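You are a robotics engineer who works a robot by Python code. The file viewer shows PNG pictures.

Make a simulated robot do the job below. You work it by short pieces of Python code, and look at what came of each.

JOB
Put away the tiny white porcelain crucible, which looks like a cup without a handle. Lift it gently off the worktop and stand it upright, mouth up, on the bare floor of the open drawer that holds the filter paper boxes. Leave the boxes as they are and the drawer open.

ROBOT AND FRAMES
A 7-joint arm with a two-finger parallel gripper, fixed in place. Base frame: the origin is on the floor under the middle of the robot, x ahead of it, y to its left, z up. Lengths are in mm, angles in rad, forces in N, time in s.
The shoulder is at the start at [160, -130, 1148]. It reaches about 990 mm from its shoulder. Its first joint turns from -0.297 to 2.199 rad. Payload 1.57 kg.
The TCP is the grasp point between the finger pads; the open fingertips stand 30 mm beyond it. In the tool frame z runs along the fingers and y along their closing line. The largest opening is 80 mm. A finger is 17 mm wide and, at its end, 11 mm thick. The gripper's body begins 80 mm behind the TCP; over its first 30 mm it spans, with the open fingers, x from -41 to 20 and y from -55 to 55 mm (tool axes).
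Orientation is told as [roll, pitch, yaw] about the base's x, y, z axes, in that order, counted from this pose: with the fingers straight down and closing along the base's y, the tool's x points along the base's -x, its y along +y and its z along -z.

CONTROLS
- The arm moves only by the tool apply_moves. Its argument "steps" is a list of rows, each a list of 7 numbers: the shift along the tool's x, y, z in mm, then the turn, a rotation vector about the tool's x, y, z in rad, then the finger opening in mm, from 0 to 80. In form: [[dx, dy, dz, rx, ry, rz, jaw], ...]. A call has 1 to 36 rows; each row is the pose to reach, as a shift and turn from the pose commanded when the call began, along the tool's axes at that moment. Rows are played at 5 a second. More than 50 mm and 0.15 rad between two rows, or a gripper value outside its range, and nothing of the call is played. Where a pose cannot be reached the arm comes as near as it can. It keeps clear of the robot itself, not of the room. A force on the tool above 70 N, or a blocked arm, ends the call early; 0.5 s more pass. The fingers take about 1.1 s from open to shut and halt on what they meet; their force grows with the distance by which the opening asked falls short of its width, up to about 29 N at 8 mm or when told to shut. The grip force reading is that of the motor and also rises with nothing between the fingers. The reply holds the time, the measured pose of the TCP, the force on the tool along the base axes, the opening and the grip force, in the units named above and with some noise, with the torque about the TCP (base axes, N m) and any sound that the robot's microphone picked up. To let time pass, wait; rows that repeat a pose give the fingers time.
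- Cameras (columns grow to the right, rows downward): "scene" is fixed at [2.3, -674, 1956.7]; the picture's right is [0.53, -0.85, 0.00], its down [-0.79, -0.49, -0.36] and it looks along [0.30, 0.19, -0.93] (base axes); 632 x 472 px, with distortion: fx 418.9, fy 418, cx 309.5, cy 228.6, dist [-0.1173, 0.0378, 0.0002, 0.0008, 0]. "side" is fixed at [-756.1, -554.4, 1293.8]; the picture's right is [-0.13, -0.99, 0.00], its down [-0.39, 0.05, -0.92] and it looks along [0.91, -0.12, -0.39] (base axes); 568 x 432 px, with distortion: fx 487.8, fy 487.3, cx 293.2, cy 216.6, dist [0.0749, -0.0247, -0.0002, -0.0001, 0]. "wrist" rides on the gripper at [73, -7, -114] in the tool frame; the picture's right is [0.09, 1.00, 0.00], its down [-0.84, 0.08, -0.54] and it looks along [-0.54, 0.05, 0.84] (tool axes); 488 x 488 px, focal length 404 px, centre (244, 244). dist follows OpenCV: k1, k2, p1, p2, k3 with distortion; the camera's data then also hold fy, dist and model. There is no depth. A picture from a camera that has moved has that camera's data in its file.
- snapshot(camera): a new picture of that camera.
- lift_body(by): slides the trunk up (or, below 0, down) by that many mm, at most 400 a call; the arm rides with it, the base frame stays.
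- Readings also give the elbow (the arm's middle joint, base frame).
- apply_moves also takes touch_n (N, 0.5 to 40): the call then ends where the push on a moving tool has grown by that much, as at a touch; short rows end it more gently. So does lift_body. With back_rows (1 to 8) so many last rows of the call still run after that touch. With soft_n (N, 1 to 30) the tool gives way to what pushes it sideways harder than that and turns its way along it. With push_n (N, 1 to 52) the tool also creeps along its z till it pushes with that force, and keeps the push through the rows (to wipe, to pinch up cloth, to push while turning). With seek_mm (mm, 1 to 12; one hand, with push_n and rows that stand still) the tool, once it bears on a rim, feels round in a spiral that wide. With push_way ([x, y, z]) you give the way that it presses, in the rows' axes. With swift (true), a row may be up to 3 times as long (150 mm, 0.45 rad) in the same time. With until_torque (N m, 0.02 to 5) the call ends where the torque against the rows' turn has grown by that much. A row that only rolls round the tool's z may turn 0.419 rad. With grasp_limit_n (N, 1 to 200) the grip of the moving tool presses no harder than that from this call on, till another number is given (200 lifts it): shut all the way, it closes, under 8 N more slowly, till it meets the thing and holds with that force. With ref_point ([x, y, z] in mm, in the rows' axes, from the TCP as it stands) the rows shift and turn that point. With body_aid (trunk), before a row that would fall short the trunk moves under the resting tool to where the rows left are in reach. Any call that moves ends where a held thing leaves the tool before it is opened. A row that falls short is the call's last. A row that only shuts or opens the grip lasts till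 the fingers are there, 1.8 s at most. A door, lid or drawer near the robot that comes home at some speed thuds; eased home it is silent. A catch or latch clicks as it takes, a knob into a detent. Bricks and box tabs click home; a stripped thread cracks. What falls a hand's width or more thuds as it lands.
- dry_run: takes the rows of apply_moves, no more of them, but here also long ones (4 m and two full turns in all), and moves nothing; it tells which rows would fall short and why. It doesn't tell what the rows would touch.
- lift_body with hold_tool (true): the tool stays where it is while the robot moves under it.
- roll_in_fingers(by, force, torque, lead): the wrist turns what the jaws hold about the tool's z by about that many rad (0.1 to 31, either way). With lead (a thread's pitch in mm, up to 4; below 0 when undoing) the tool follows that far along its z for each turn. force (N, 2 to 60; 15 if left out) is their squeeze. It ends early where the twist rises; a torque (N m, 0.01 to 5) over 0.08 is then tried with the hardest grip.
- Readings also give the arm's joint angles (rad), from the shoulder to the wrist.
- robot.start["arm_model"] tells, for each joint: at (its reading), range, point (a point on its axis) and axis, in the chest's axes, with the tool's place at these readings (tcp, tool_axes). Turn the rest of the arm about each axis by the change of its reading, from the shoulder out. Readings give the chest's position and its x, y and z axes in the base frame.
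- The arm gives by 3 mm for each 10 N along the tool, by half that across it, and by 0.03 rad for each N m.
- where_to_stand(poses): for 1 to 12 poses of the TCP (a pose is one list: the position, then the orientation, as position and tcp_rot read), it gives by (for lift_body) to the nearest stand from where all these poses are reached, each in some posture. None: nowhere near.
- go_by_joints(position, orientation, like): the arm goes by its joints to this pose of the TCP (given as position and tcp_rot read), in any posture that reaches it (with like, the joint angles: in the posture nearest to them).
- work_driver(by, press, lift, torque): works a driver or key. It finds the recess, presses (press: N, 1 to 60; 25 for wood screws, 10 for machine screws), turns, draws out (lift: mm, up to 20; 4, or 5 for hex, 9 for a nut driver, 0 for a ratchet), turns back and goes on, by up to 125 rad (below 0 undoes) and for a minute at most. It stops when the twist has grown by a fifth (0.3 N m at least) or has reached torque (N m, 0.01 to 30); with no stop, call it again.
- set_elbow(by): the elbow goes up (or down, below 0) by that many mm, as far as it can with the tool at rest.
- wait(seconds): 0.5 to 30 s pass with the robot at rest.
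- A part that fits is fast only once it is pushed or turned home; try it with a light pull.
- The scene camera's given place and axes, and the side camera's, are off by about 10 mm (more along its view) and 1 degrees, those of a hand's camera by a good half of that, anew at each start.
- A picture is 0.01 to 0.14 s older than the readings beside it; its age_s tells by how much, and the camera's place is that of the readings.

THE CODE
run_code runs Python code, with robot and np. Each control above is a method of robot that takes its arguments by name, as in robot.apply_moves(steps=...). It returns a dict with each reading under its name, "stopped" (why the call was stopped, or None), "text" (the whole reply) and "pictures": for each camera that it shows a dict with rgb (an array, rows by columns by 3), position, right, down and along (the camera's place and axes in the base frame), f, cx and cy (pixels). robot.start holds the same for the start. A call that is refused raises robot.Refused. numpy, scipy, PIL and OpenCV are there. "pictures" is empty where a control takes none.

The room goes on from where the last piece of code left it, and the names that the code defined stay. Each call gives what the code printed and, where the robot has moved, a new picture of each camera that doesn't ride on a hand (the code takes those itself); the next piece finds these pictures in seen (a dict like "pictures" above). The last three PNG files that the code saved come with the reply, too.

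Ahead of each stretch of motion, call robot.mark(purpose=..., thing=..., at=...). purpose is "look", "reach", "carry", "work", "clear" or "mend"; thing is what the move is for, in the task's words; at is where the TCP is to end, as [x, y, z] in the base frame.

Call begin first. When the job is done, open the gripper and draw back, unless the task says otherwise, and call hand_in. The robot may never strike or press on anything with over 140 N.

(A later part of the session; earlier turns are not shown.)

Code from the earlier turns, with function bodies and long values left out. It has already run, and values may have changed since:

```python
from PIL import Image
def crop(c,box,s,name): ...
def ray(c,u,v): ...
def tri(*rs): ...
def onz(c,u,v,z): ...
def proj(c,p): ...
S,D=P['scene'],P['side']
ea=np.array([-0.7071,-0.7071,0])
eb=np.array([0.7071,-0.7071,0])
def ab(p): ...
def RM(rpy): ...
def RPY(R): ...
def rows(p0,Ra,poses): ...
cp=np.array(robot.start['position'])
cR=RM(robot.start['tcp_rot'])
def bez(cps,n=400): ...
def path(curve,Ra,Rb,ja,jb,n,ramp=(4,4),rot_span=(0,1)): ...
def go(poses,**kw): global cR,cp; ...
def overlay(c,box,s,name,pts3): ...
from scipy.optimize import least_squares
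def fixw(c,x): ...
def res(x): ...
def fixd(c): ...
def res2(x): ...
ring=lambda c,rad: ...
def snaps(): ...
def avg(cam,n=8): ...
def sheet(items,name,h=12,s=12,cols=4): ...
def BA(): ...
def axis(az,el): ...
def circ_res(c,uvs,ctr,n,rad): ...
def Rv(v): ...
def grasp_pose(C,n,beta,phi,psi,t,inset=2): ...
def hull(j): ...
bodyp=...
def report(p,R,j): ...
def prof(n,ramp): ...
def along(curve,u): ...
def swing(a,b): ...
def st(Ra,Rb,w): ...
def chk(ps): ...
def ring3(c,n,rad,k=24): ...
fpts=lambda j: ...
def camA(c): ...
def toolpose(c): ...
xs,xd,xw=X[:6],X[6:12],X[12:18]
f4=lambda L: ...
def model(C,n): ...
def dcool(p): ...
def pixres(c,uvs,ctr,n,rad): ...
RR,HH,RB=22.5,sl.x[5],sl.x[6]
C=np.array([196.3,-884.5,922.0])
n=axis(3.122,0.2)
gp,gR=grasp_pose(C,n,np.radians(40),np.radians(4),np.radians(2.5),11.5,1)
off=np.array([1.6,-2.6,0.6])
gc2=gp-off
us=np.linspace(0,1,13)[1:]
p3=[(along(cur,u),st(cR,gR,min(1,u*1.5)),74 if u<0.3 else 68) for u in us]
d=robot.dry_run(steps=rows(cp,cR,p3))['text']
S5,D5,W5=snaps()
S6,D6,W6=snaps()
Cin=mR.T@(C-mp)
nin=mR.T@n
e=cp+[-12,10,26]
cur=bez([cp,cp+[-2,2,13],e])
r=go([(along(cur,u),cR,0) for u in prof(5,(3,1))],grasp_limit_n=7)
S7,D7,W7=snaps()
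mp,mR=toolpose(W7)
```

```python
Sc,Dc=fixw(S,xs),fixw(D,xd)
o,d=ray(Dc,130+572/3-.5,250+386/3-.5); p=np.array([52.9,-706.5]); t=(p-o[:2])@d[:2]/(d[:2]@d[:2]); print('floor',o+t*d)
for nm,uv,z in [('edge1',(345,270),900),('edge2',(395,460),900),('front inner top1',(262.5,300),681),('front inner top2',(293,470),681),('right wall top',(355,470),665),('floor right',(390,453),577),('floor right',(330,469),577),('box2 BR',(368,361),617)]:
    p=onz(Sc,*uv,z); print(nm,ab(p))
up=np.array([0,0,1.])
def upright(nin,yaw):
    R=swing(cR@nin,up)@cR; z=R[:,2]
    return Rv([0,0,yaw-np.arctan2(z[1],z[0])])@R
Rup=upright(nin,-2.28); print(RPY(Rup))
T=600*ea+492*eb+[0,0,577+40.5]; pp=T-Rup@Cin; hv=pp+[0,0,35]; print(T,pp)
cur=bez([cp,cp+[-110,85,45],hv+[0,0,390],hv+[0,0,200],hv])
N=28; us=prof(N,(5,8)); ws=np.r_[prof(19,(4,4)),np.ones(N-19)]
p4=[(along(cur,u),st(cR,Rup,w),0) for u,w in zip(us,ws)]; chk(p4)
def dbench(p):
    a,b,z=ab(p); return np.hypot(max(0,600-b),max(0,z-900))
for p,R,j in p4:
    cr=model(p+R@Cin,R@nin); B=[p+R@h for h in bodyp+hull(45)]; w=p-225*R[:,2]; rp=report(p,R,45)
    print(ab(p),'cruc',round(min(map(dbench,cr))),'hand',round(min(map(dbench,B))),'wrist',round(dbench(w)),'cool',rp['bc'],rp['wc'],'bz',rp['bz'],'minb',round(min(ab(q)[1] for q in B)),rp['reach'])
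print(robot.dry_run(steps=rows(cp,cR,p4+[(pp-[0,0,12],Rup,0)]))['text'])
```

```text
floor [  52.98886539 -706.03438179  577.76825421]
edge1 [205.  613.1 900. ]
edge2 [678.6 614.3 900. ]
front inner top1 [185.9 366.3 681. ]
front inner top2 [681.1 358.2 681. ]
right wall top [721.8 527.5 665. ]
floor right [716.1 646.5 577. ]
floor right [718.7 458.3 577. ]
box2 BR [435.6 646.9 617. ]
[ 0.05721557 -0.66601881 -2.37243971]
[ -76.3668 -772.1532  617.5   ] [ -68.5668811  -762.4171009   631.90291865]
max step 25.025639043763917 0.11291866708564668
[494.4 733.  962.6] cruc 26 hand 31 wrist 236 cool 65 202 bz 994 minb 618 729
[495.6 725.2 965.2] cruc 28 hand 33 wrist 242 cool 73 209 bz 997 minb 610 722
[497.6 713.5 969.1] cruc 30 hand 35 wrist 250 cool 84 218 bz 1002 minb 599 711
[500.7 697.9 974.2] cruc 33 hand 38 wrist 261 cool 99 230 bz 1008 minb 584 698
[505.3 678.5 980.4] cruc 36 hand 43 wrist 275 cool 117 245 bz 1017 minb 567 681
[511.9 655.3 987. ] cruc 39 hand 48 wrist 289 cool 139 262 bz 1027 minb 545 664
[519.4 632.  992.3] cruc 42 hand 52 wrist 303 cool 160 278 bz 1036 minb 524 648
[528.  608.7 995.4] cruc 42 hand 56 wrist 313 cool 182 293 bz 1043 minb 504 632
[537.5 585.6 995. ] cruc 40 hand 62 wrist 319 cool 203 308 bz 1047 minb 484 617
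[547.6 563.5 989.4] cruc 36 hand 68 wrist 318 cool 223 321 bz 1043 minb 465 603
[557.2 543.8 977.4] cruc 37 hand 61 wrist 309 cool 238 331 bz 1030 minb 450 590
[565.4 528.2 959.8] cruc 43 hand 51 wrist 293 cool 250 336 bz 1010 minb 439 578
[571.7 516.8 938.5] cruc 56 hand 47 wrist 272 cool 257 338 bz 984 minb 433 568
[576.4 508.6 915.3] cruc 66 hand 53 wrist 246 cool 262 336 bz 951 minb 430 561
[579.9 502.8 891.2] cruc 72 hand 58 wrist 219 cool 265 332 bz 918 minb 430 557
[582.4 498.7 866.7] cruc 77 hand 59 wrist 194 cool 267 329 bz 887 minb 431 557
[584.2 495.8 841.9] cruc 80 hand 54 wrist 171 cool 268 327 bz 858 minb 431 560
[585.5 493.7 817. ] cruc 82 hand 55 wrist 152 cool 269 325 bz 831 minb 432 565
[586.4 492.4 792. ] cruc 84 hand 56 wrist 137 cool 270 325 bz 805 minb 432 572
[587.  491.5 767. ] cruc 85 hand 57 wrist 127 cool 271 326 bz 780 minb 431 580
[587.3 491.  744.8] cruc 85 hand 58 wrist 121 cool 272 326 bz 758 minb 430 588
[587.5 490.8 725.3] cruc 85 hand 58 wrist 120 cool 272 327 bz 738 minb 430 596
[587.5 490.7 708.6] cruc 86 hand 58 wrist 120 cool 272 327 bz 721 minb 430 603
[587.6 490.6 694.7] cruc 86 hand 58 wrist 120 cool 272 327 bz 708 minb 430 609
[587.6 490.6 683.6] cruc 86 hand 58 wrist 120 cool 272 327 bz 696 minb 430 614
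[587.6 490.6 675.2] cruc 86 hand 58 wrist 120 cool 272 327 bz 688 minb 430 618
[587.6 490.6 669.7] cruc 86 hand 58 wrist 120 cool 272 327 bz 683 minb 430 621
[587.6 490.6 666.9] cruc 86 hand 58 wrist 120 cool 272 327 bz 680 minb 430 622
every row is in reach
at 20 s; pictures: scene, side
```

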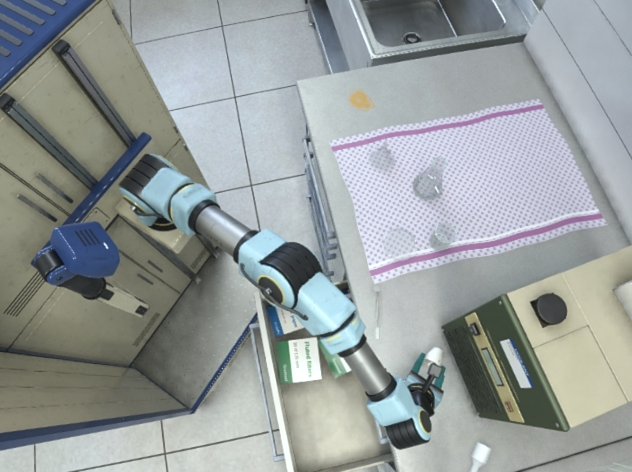

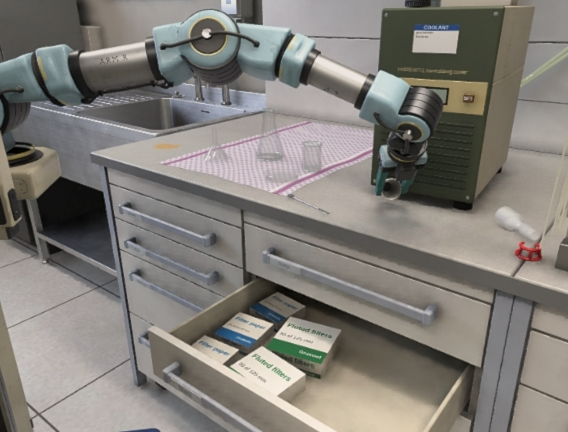

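```python
robot.mark(purpose='carry',thing='porcelain crucible',at=list(map(float,pp.round())))
r=go(p4)
S8,D8,W8=snaps(); mp,mR=toolpose(W8); print(mp,hv,mR@nin)
overlay(fixw(W8,xw),(0,0,488,488),2,'w.png',model(mp+mR@Cin,mR@nin))
overlay(fixw(D8,xd),(280,270,440,432),6,'a.png',model(mp+mR@Cin,mR@nin))
crop(S8,(240,300,420,472),5,'b.png')
```

```text
clock: 26.2
position: [-66.8, -763.5, 667.1]
tcp_rot: [0.056, -0.666, -2.368]
contact_force: [0.3, -0.1, -0.7]
ft_torque: [-0.01, 0.02, -0.02]
grip_width: 42.8
grasp_force: 4.7
joint angles: [1.271, 1.66, -0.834, 1.438, 2.505, 0.354, -1.208]
elbow: [250.4, -522.7, 1086.4]
joints allow a turn about the tool's z of: [4.712, -1.222]
trunk travel left (down, up): [-723.0, 67.0]
chest position: [160.1, -0.9, 1147.0]
chest axes: [[1.0, 0.0, -0.0002], [0.0, 1.0, 0.0007], [0.0002, -0.0007, 1.0]]
[ -67.61548301 -764.70990773  666.74357455] [ -68.5668811  -762.4171009   666.90291865] [-0.00331811 -0.00231003  0.99999183]
at 26 s; pictures: scene, side, w.png, a.png, b.png
```

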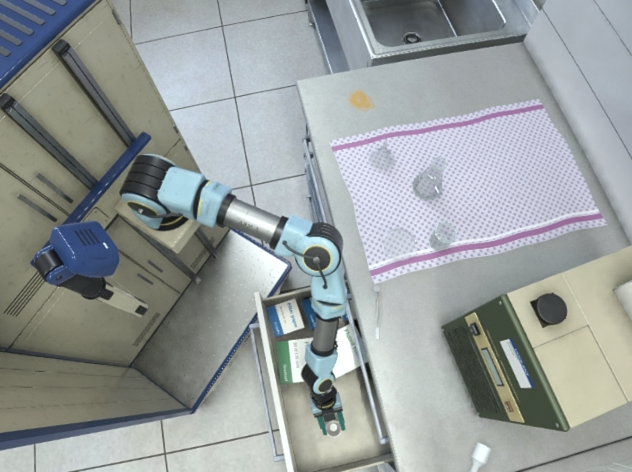

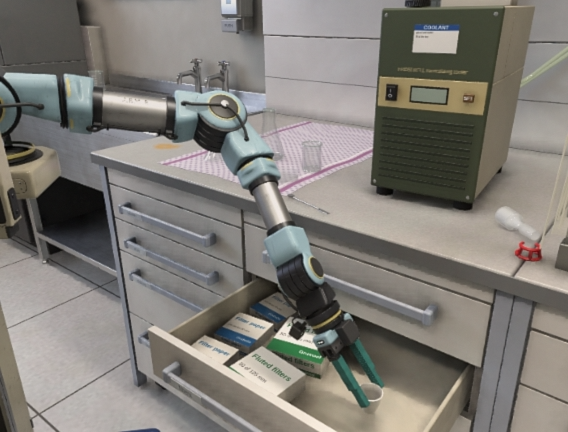

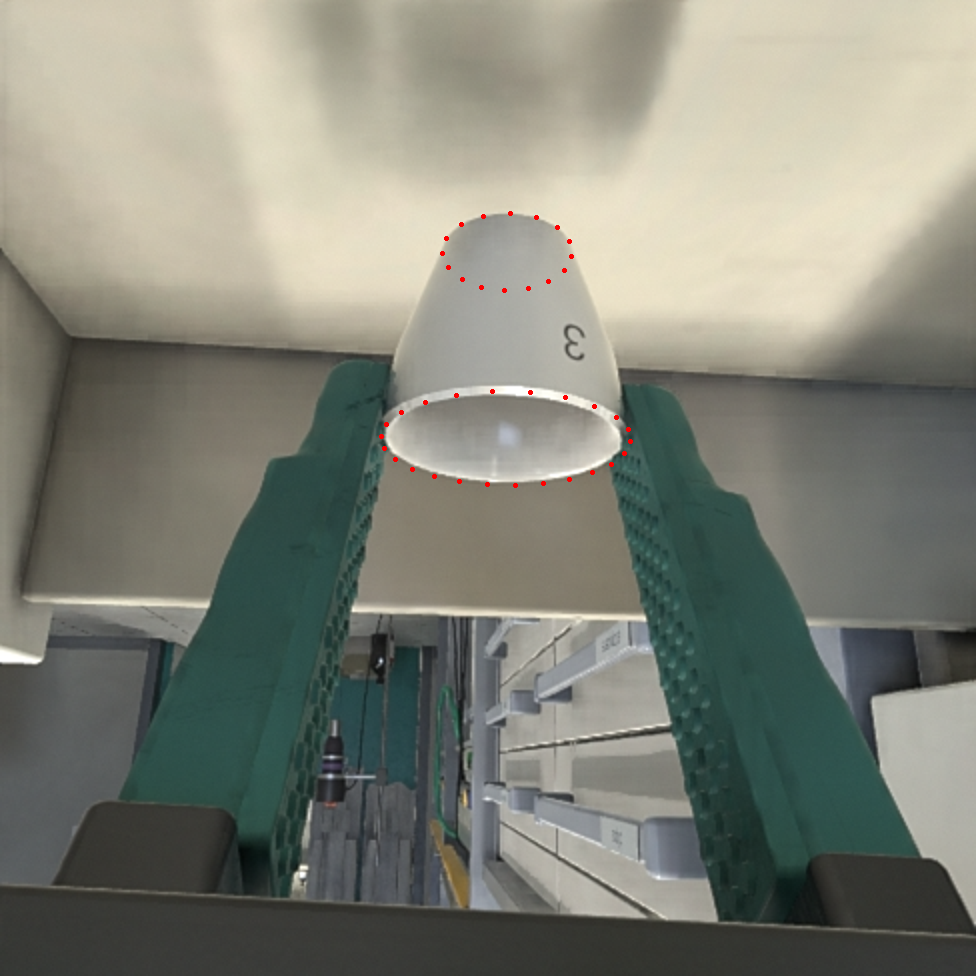

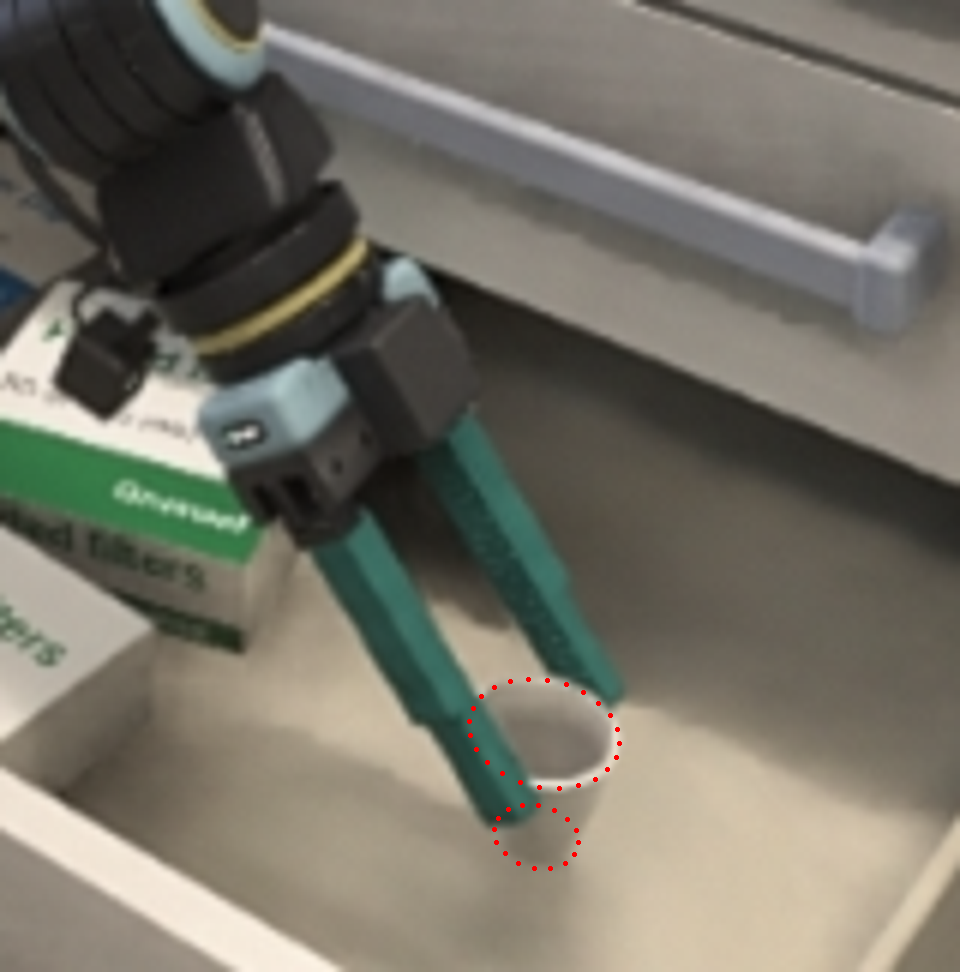

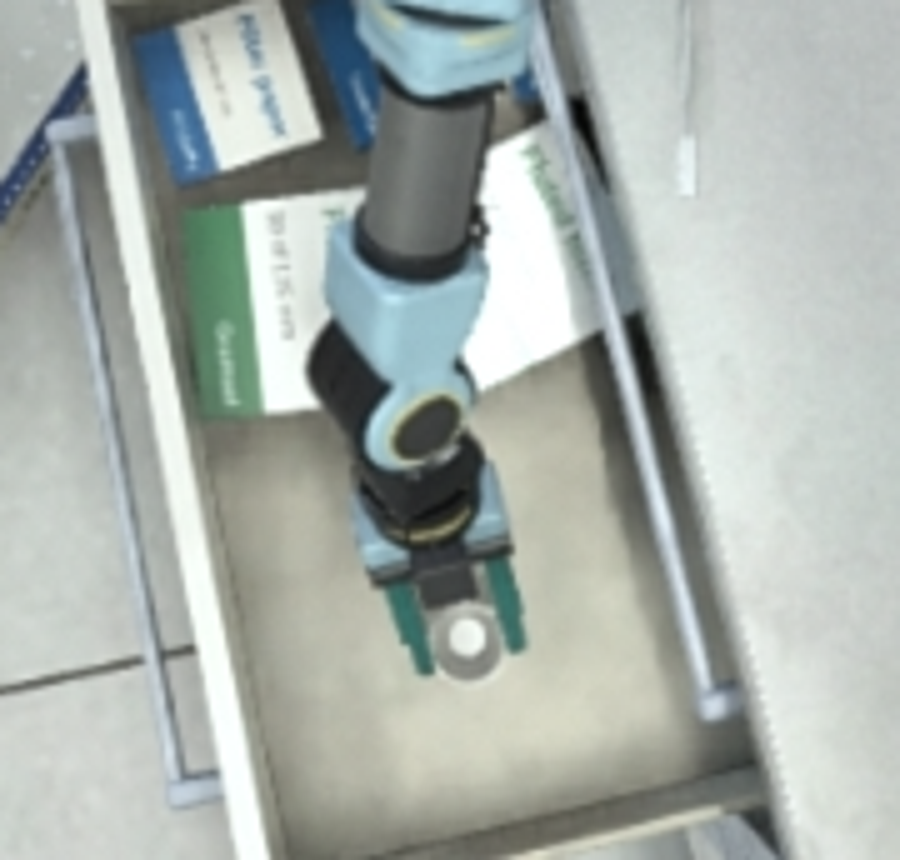

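```python
W8c,S8c,D8c=fixw(W8,xw),fixw(S8,xs),fixw(D8,xd)
for z in (570,575,580,585):
    print(z,ab(onz(W8c,36,167.5,z)),ab(onz(W8c,400,188,z)),ab(onz(S8c,240+600/5-.5,300+808/5-.5,z)),ab(onz(S8c,240+284/5-.5,300+840/5-.5,z)))
h=lambda L:[(u/2-.5,v/2-.5) for u,v in L]
o8=h([(420,396),(505,385),(590,404),(505,485),(430,474),(580,475)]); b8=h([(447,236),(470,219),(507,213),(545,220),(570,238)])
def rl(x):
    n=np.array([x[3],x[4],1]); n/=np.linalg.norm(n); c=x[:3]
    return np.r_[pixres(W8c,o8,c,n,22.5),pixres(W8c,b8,c-n*HH,n,RB),(c-(mp+mR@Cin))/1.5]
sl=least_squares(rl,np.r_[mp+mR@Cin,0,0],x_scale=[1,1,1,.03,.03]); print(sl.x.round(3),sl.fun.round(1))
crop(W8,(180,95,330,255),6,'a.png')
```

```text
570 [722.5 357.9 570. ] [722.7 617.2 570. ] [718.1 550.8 570. ] [693.7 359.5 570. ]
575 [713.2 362.3 575. ] [713.3 612.2 575. ] [717.3 550.5 575. ] [692.9 359.8 575. ]
580 [703.8 366.8 580. ] [703.9 607.2 580. ] [716.4 550.3 580. ] [692.2 360.3 580. ]
585 [694.4 371.2 585. ] [694.6 602.2 585. ] [715.6 550.  585. ] [691.3 360.7 585. ]
[ -75.816 -773.763  651.807   -0.011    0.026] [-0.2  0.6 -0.4  0.1  0.2 -0.5  0.5 -0.  -0.5 -0.1  0.8 -0.3  0.5 -0.3]
at 26 s; pictures: a.png
```

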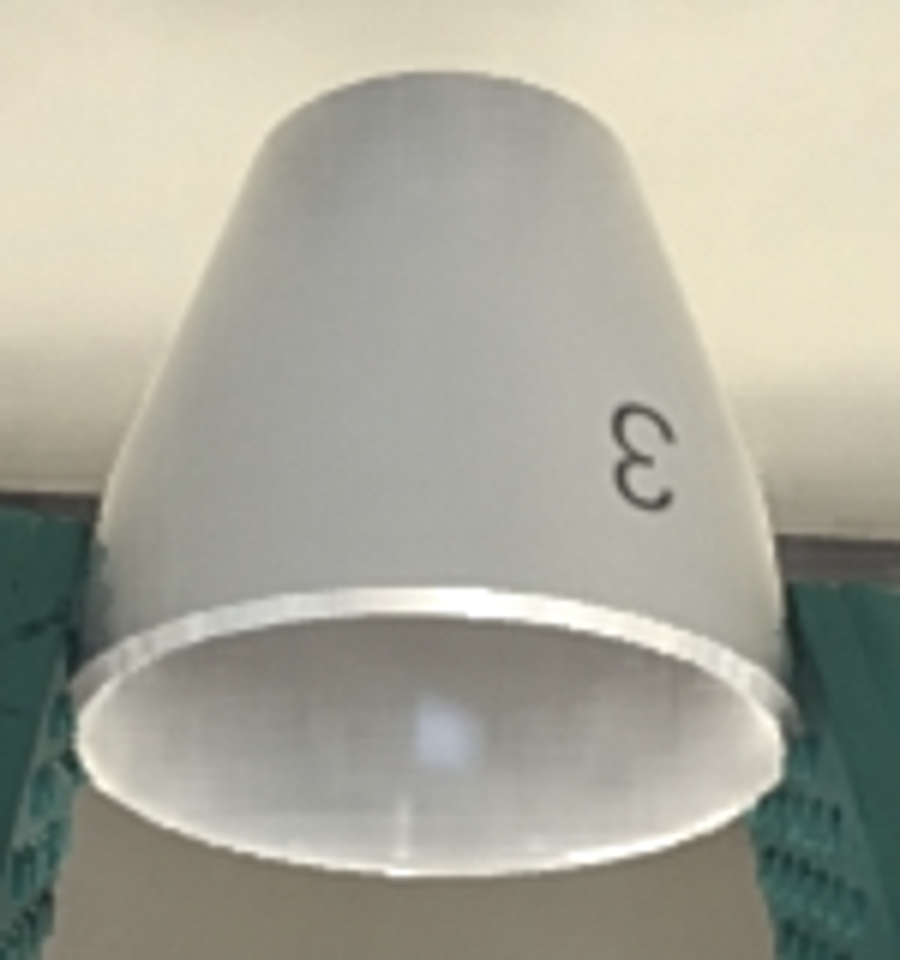

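```python
nn=np.array([-0.007,0.013,1]); nn/=np.linalg.norm(nn); Rf=swing(nn,up)@cR
ds=[4,9,14,19,24,28,31.5,34,35.7,37,38.2,39.4,40.6,41.8,43,44.2,45.4,46.6]
c0=cp.copy()
robot.mark(purpose='carry',thing='porcelain crucible',at=list(map(float,(mp-[0,0,39]).round())))
r=go([(c0-[0,0,d],st(cR,Rf,min(1,d/28)),0) for d in ds],touch_n=1.8)
S9,D9,W9=snaps(); mp,mR=toolpose(W9); print(mp,mp+mR@Cin,r['stopped'])
overlay(fixw(W9,xw),(0,0,488,488),2,'w.png',model(mp+mR@Cin,mR@nin))
crop(D9,(280,270,440,432),6,'a.png')
```

```text
clock: 28.9
position: [-68.1, -763.8, 631.6]
tcp_rot: [0.045, -0.664, -2.362]
contact_force: [0.1, 0.3, -0.8]
ft_torque: [-0.02, -0.04, 0.02]
grip_width: 42.8
grasp_force: 4.3
joint angles: [1.285, 1.74, -0.833, 1.351, 2.525, 0.321, -1.185]
elbow: [245.3, -515.4, 1055.6]
joints allow a turn about the tool's z of: [4.712, -1.047]
trunk travel left (down, up): [-723.0, 67.0]
chest position: [160.1, -0.9, 1146.9]
chest axes: [[1.0, 0.0, -0.0002], [0.0, 1.0, 0.0007], [0.0002, -0.0007, 1.0]]
stopped in row 11: the force on the tool changed by as much as was asked; the commanded pose now lies on the row's line, as far along as the tool got
[ -67.34605637 -763.70838548  632.46871303] [ -75.14684035 -773.32910285  617.98893428] stopped in row 11: the force on the tool changed by as much as was asked; the commanded pose now lies on the row's line, as far along as the tool got
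at 29 s; pictures: scene, side, w.png, a.png
```

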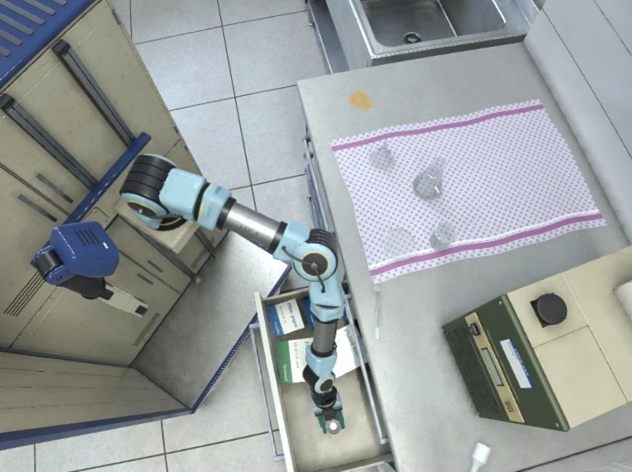

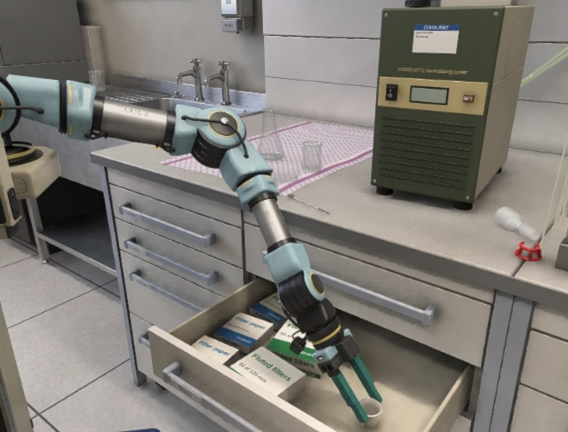

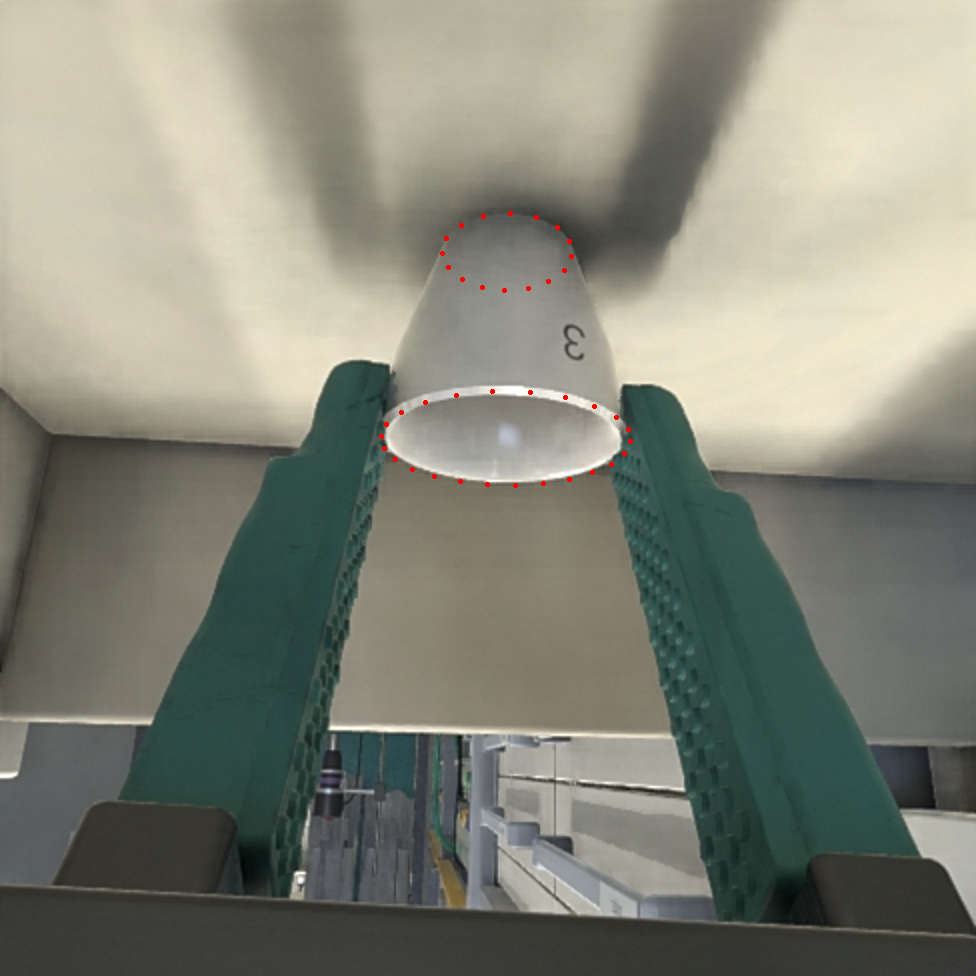

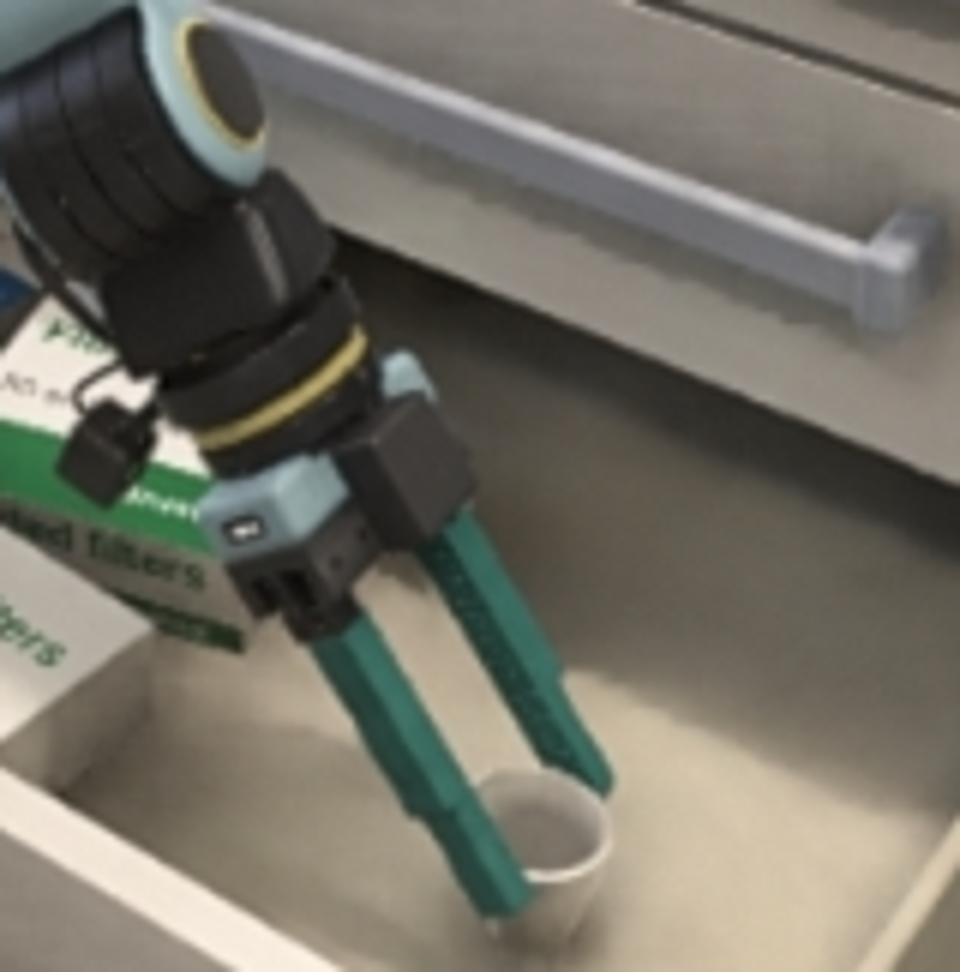

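```python
W9c=fixw(W9,xw)
print(tri(ray(W8c,36,167.5),ray(W9c,25,216)))
def edge(c,u,v0):
    g_=c['rgb'][v0-8:v0+9,u-2:u+3].astype(float).mean((1,2)); d=-np.diff(g_); k=np.argmax(d); w=np.clip(d[max(k-1,0):k+2],0,None)
    return v0-8+.5+(w*np.arange(max(k-1,0),k+2)).sum()/w.sum()
for z in (572,574,576,578):
    print(z,[ab(onz(c,u,edge(c,u,v),z))[0] for c,u,v in((W8c,120,173),(W8c,360,186),(W9c,110,222),(W9c,380,236))],ab(onz(fixw(D9,xd),280+900/6-.5,270+905/6-.5,z))[0])
crop(W9,(190,70,320,170),7,'a.png'); crop(D9,(350,392,396,432),18,'b.png')
print(np.abs(W9['rgb'][185:245,200:305].astype(int)-W8['rgb'][185:245,200:305]).mean(), edge(W8,252,197),edge(W9,252,197),edge(W8,252,241),edge(W9,252,241))
```

```text
(array([-237.6, -755.6,  580.5]), [1.0, 1.0])
572 [np.float64(719.5), np.float64(720.1), np.float64(724.5), np.float64(725.3)] 686.2
574 [np.float64(715.8), np.float64(716.4), np.float64(719.3), np.float64(720.1)] 686.9
576 [np.float64(712.0), np.float64(712.6), np.float64(714.2), np.float64(714.9)] 687.5
578 [np.float64(708.2), np.float64(708.8), np.float64(709.1), np.float64(709.9)] 688.1
5.22978835978836 196.91857073407874 196.9286412512219 240.65176322418137 240.7103268593084
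at 29 s; pictures: a.png, b.png
```

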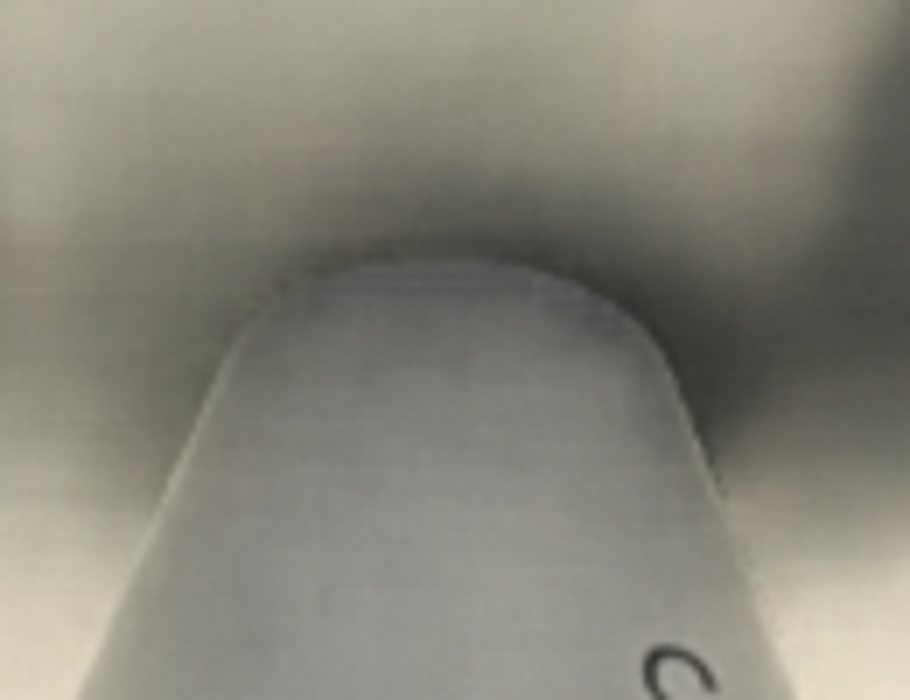

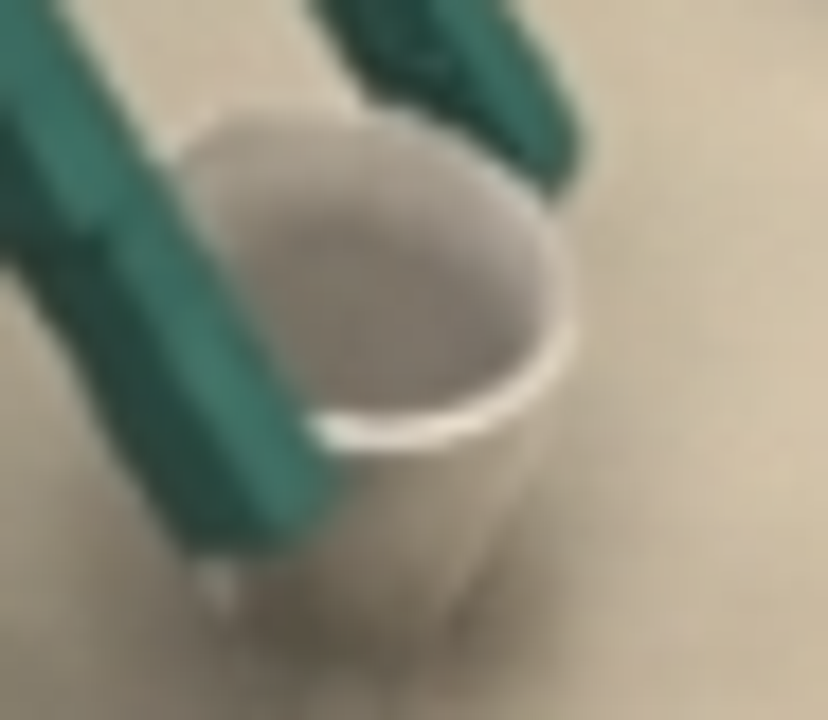

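```python
robot.mark(purpose='clear',thing='porcelain crucible',at=[-45,-710,900])
r=go([(cp,cR,80)])
SA,DA,WA=snaps()
overlay(fixw(WA,xw),(0,0,488,488),2,'w.png',model(mp+mR@Cin,up))
end=cp+np.array([22,53,268.])
cur=bez([cp,cp+[12,14,60],end-[0,20,100],end])
p5=[(along(cur,u),cR,80) for u in prof(14,(6,3))]; chk(p5); print(ab(end),robot.dry_run(steps=rows(cp,cR,p5))['text'])
```

```text
clock: 29.9
position: [-68.0, -764.3, 631.7]
tcp_rot: [0.045, -0.664, -2.362]
contact_force: [0.0, 0.2, 0.1]
mean force: [-0.05, 0.2, 0.05]
ft_torque: [0.01, -0.01, 0.0]
grip_width: 79.5
grasp_force: 0.0
joint angles: [1.285, 1.738, -0.831, 1.349, 2.522, 0.319, -1.183]
elbow: [241.7, -515.5, 1056.8]
joints allow a turn about the tool's z of: [4.712, -1.047]
trunk travel left (down, up): [-723.0, 67.0]
chest position: [160.1, -0.8, 1147.0]
chest axes: [[1.0, 0.0, -0.0002], [0.0, 1.0, 0.0006], [0.0002, -0.0006, 1.0]]
max step 28.886348350182484 0.0
[535.2 470.  899.6] every row is in reach
at 30 s; pictures: scene, side, w.png
```

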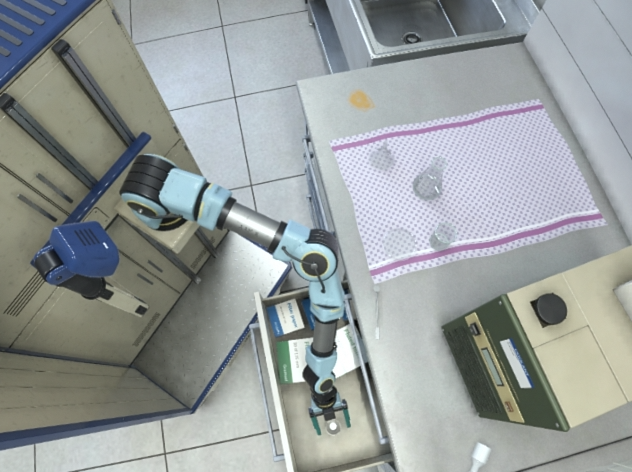

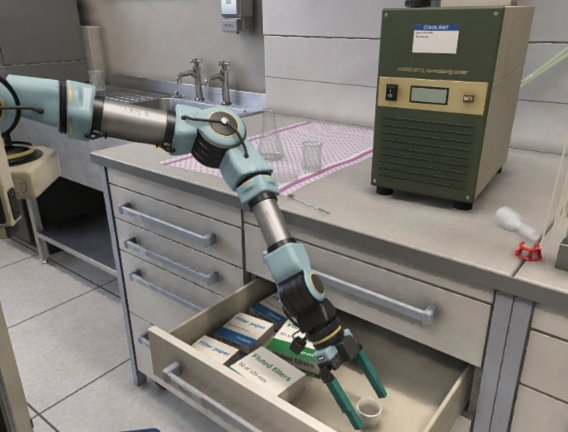

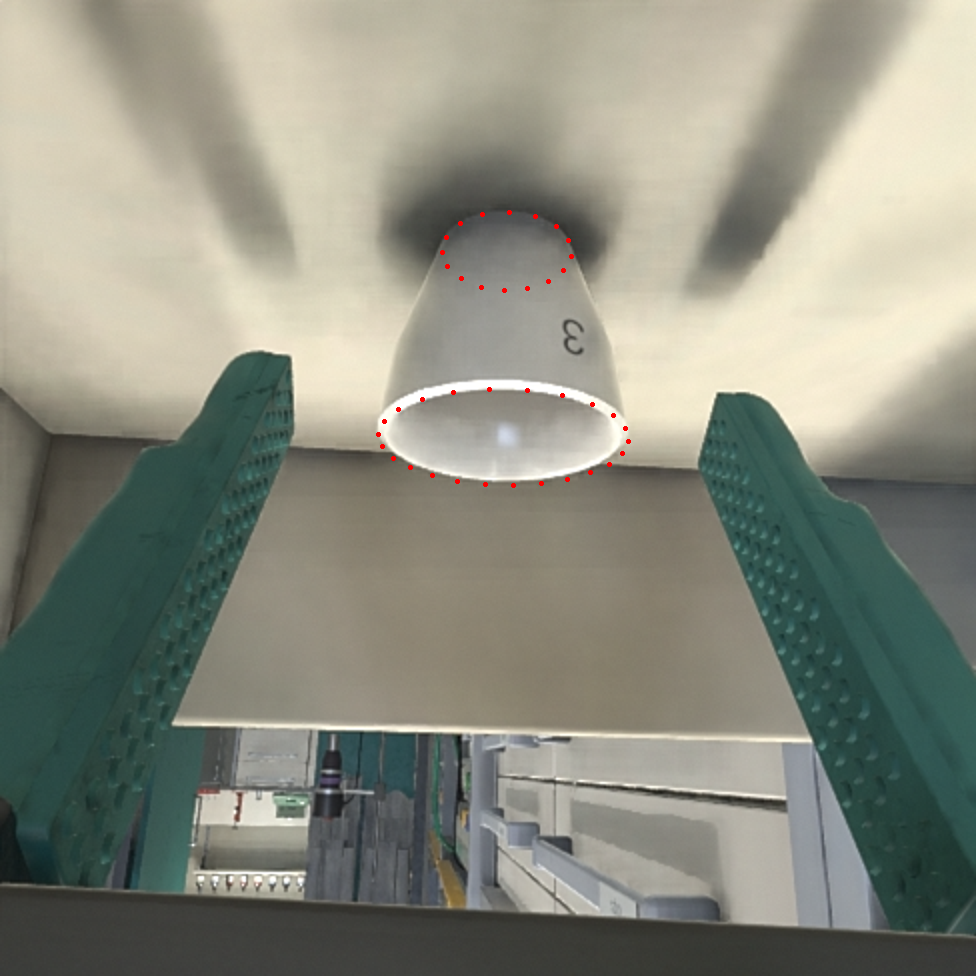

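```python
r=go(p5)
SB,DB,WB=snaps()
def pair(a,b,box,s,name):
    ims=[Image.fromarray(c['rgb']).crop(box) for c in (a,b)]; w,h_=ims[0].size
    im=Image.new('RGB',(2*w,h_)); im.paste(ims[0],(0,0)); im.paste(ims[1],(w,0)); im.resize((2*w*s,h_*s),Image.BICUBIC).save(name)
pair(D,DB,(130,90,568,432),2,'a.png'); crop(DB,(330,380,410,432),10,'b.png'); crop(SB,(240,270,420,472),5,'c.png')
```

```text
clock: 33.8
position: [-45.2, -712.9, 898.8]
tcp_rot: [0.045, -0.664, -2.362]
contact_force: [-0.3, 0.2, -0.2]
ft_torque: [-0.04, 0.02, 0.02]
grip_width: 79.5
grasp_force: 0.0
joint angles: [1.121, 1.121, -0.934, 1.937, 2.18, 0.396, -1.215]
elbow: [294.9, -477.9, 1302.1]
joints allow a turn about the tool's z of: [5.061, -2.443]
trunk travel left (down, up): [-723.0, 67.0]
chest position: [160.2, -0.8, 1147.0]
chest axes: [[1.0, 0.0, -0.0002], [0.0, 1.0, 0.0006], [0.0002, -0.0006, 1.0]]
at 34 s; pictures: scene, side, a.png, b.png, c.png
```

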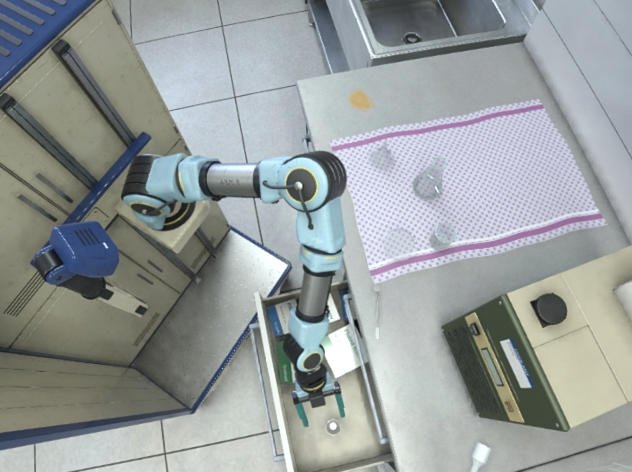

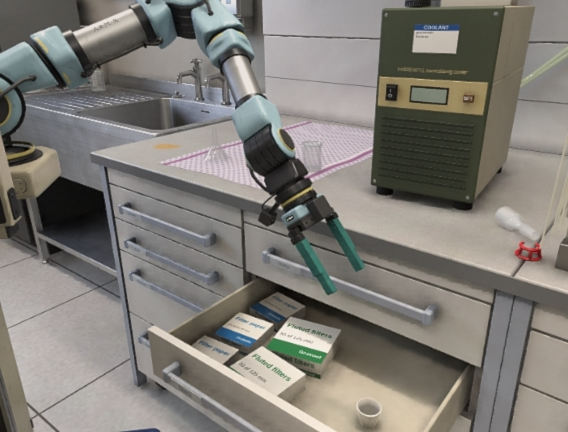

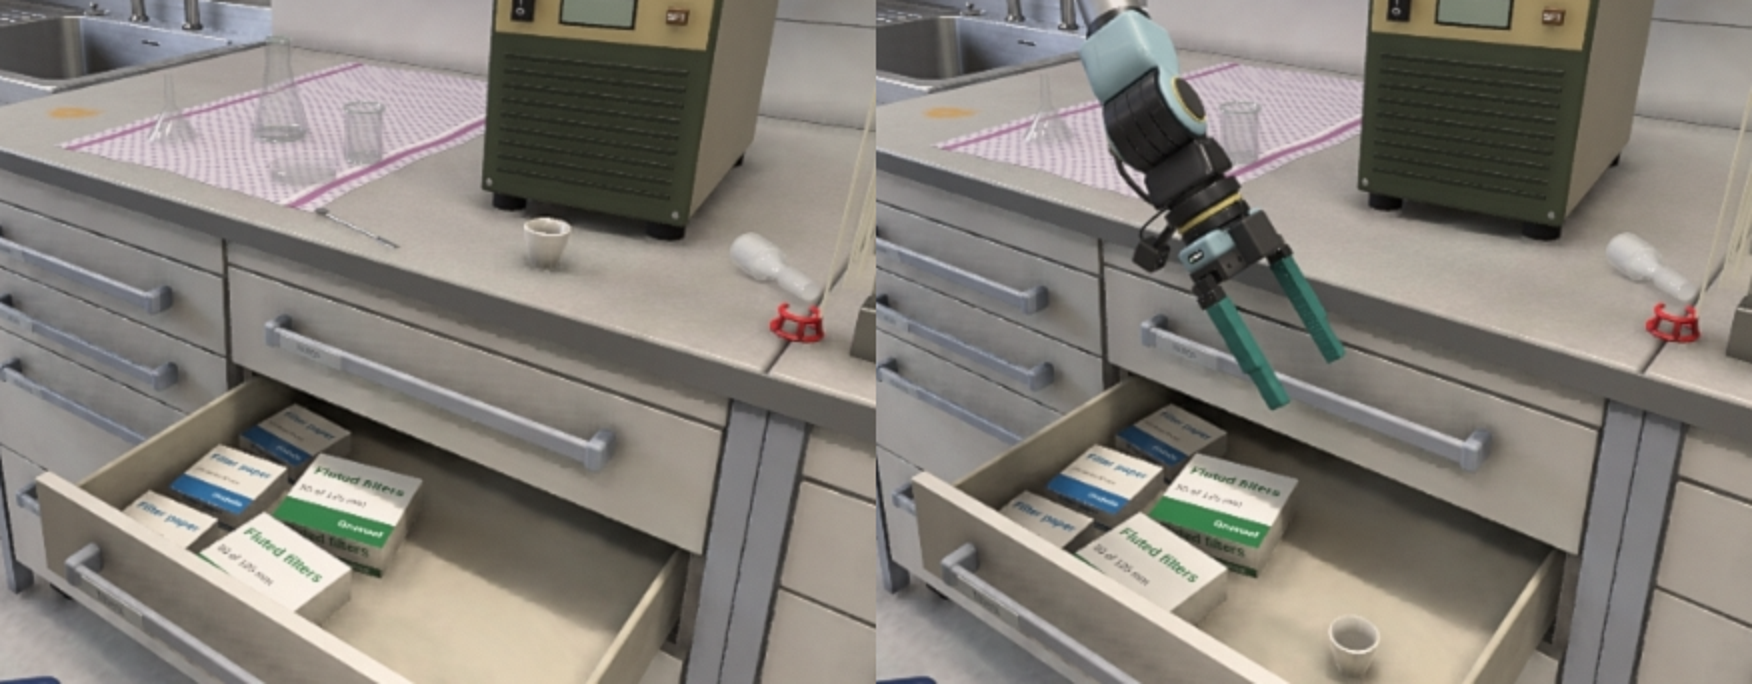

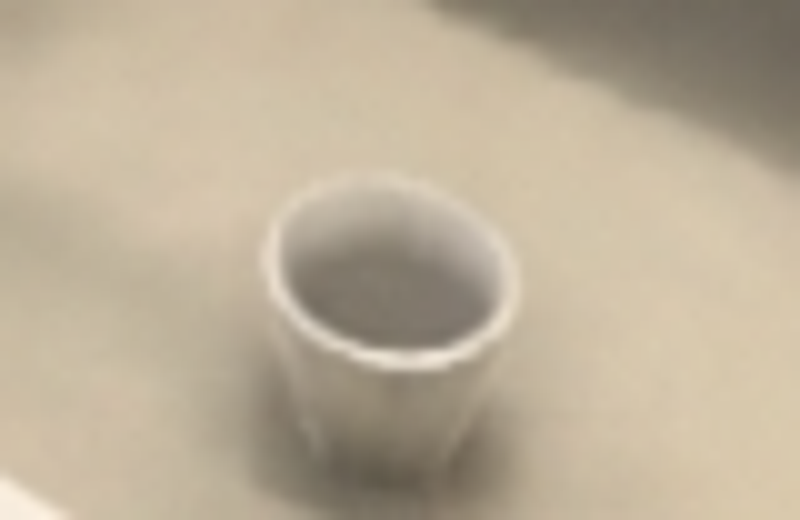

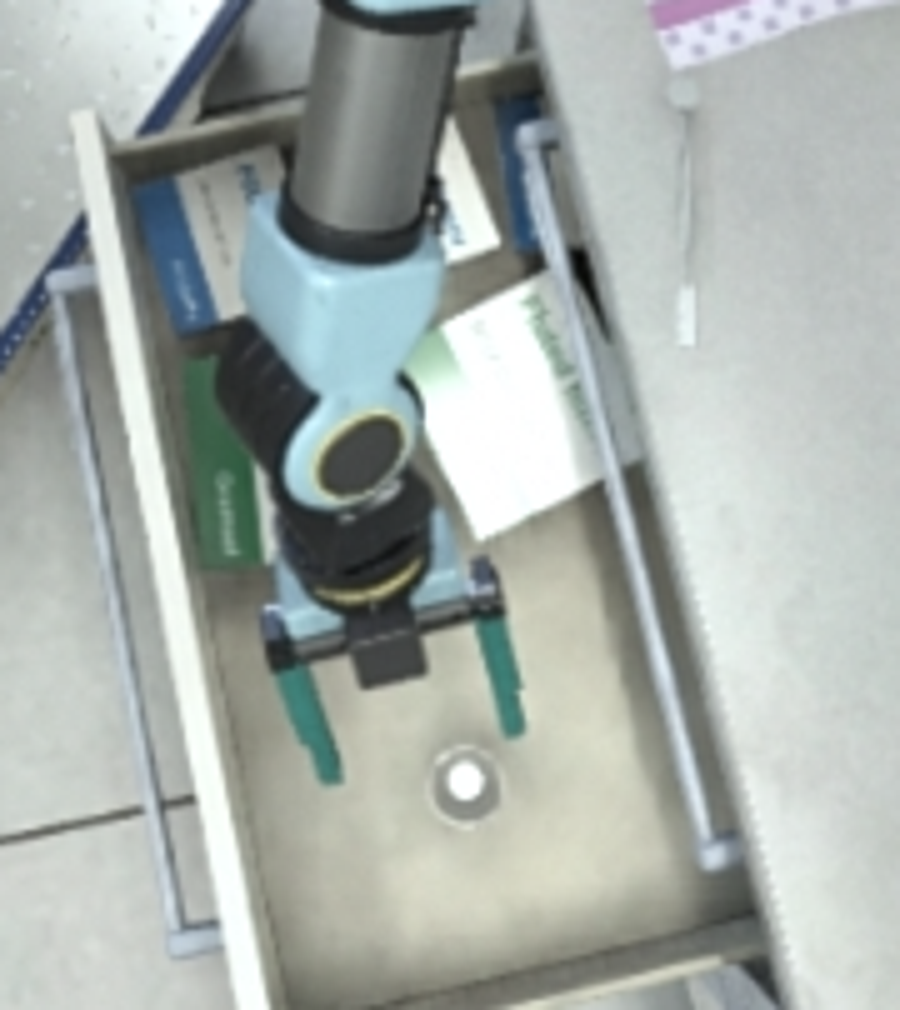

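Request:
hand_in()

```text
Handed in.
```

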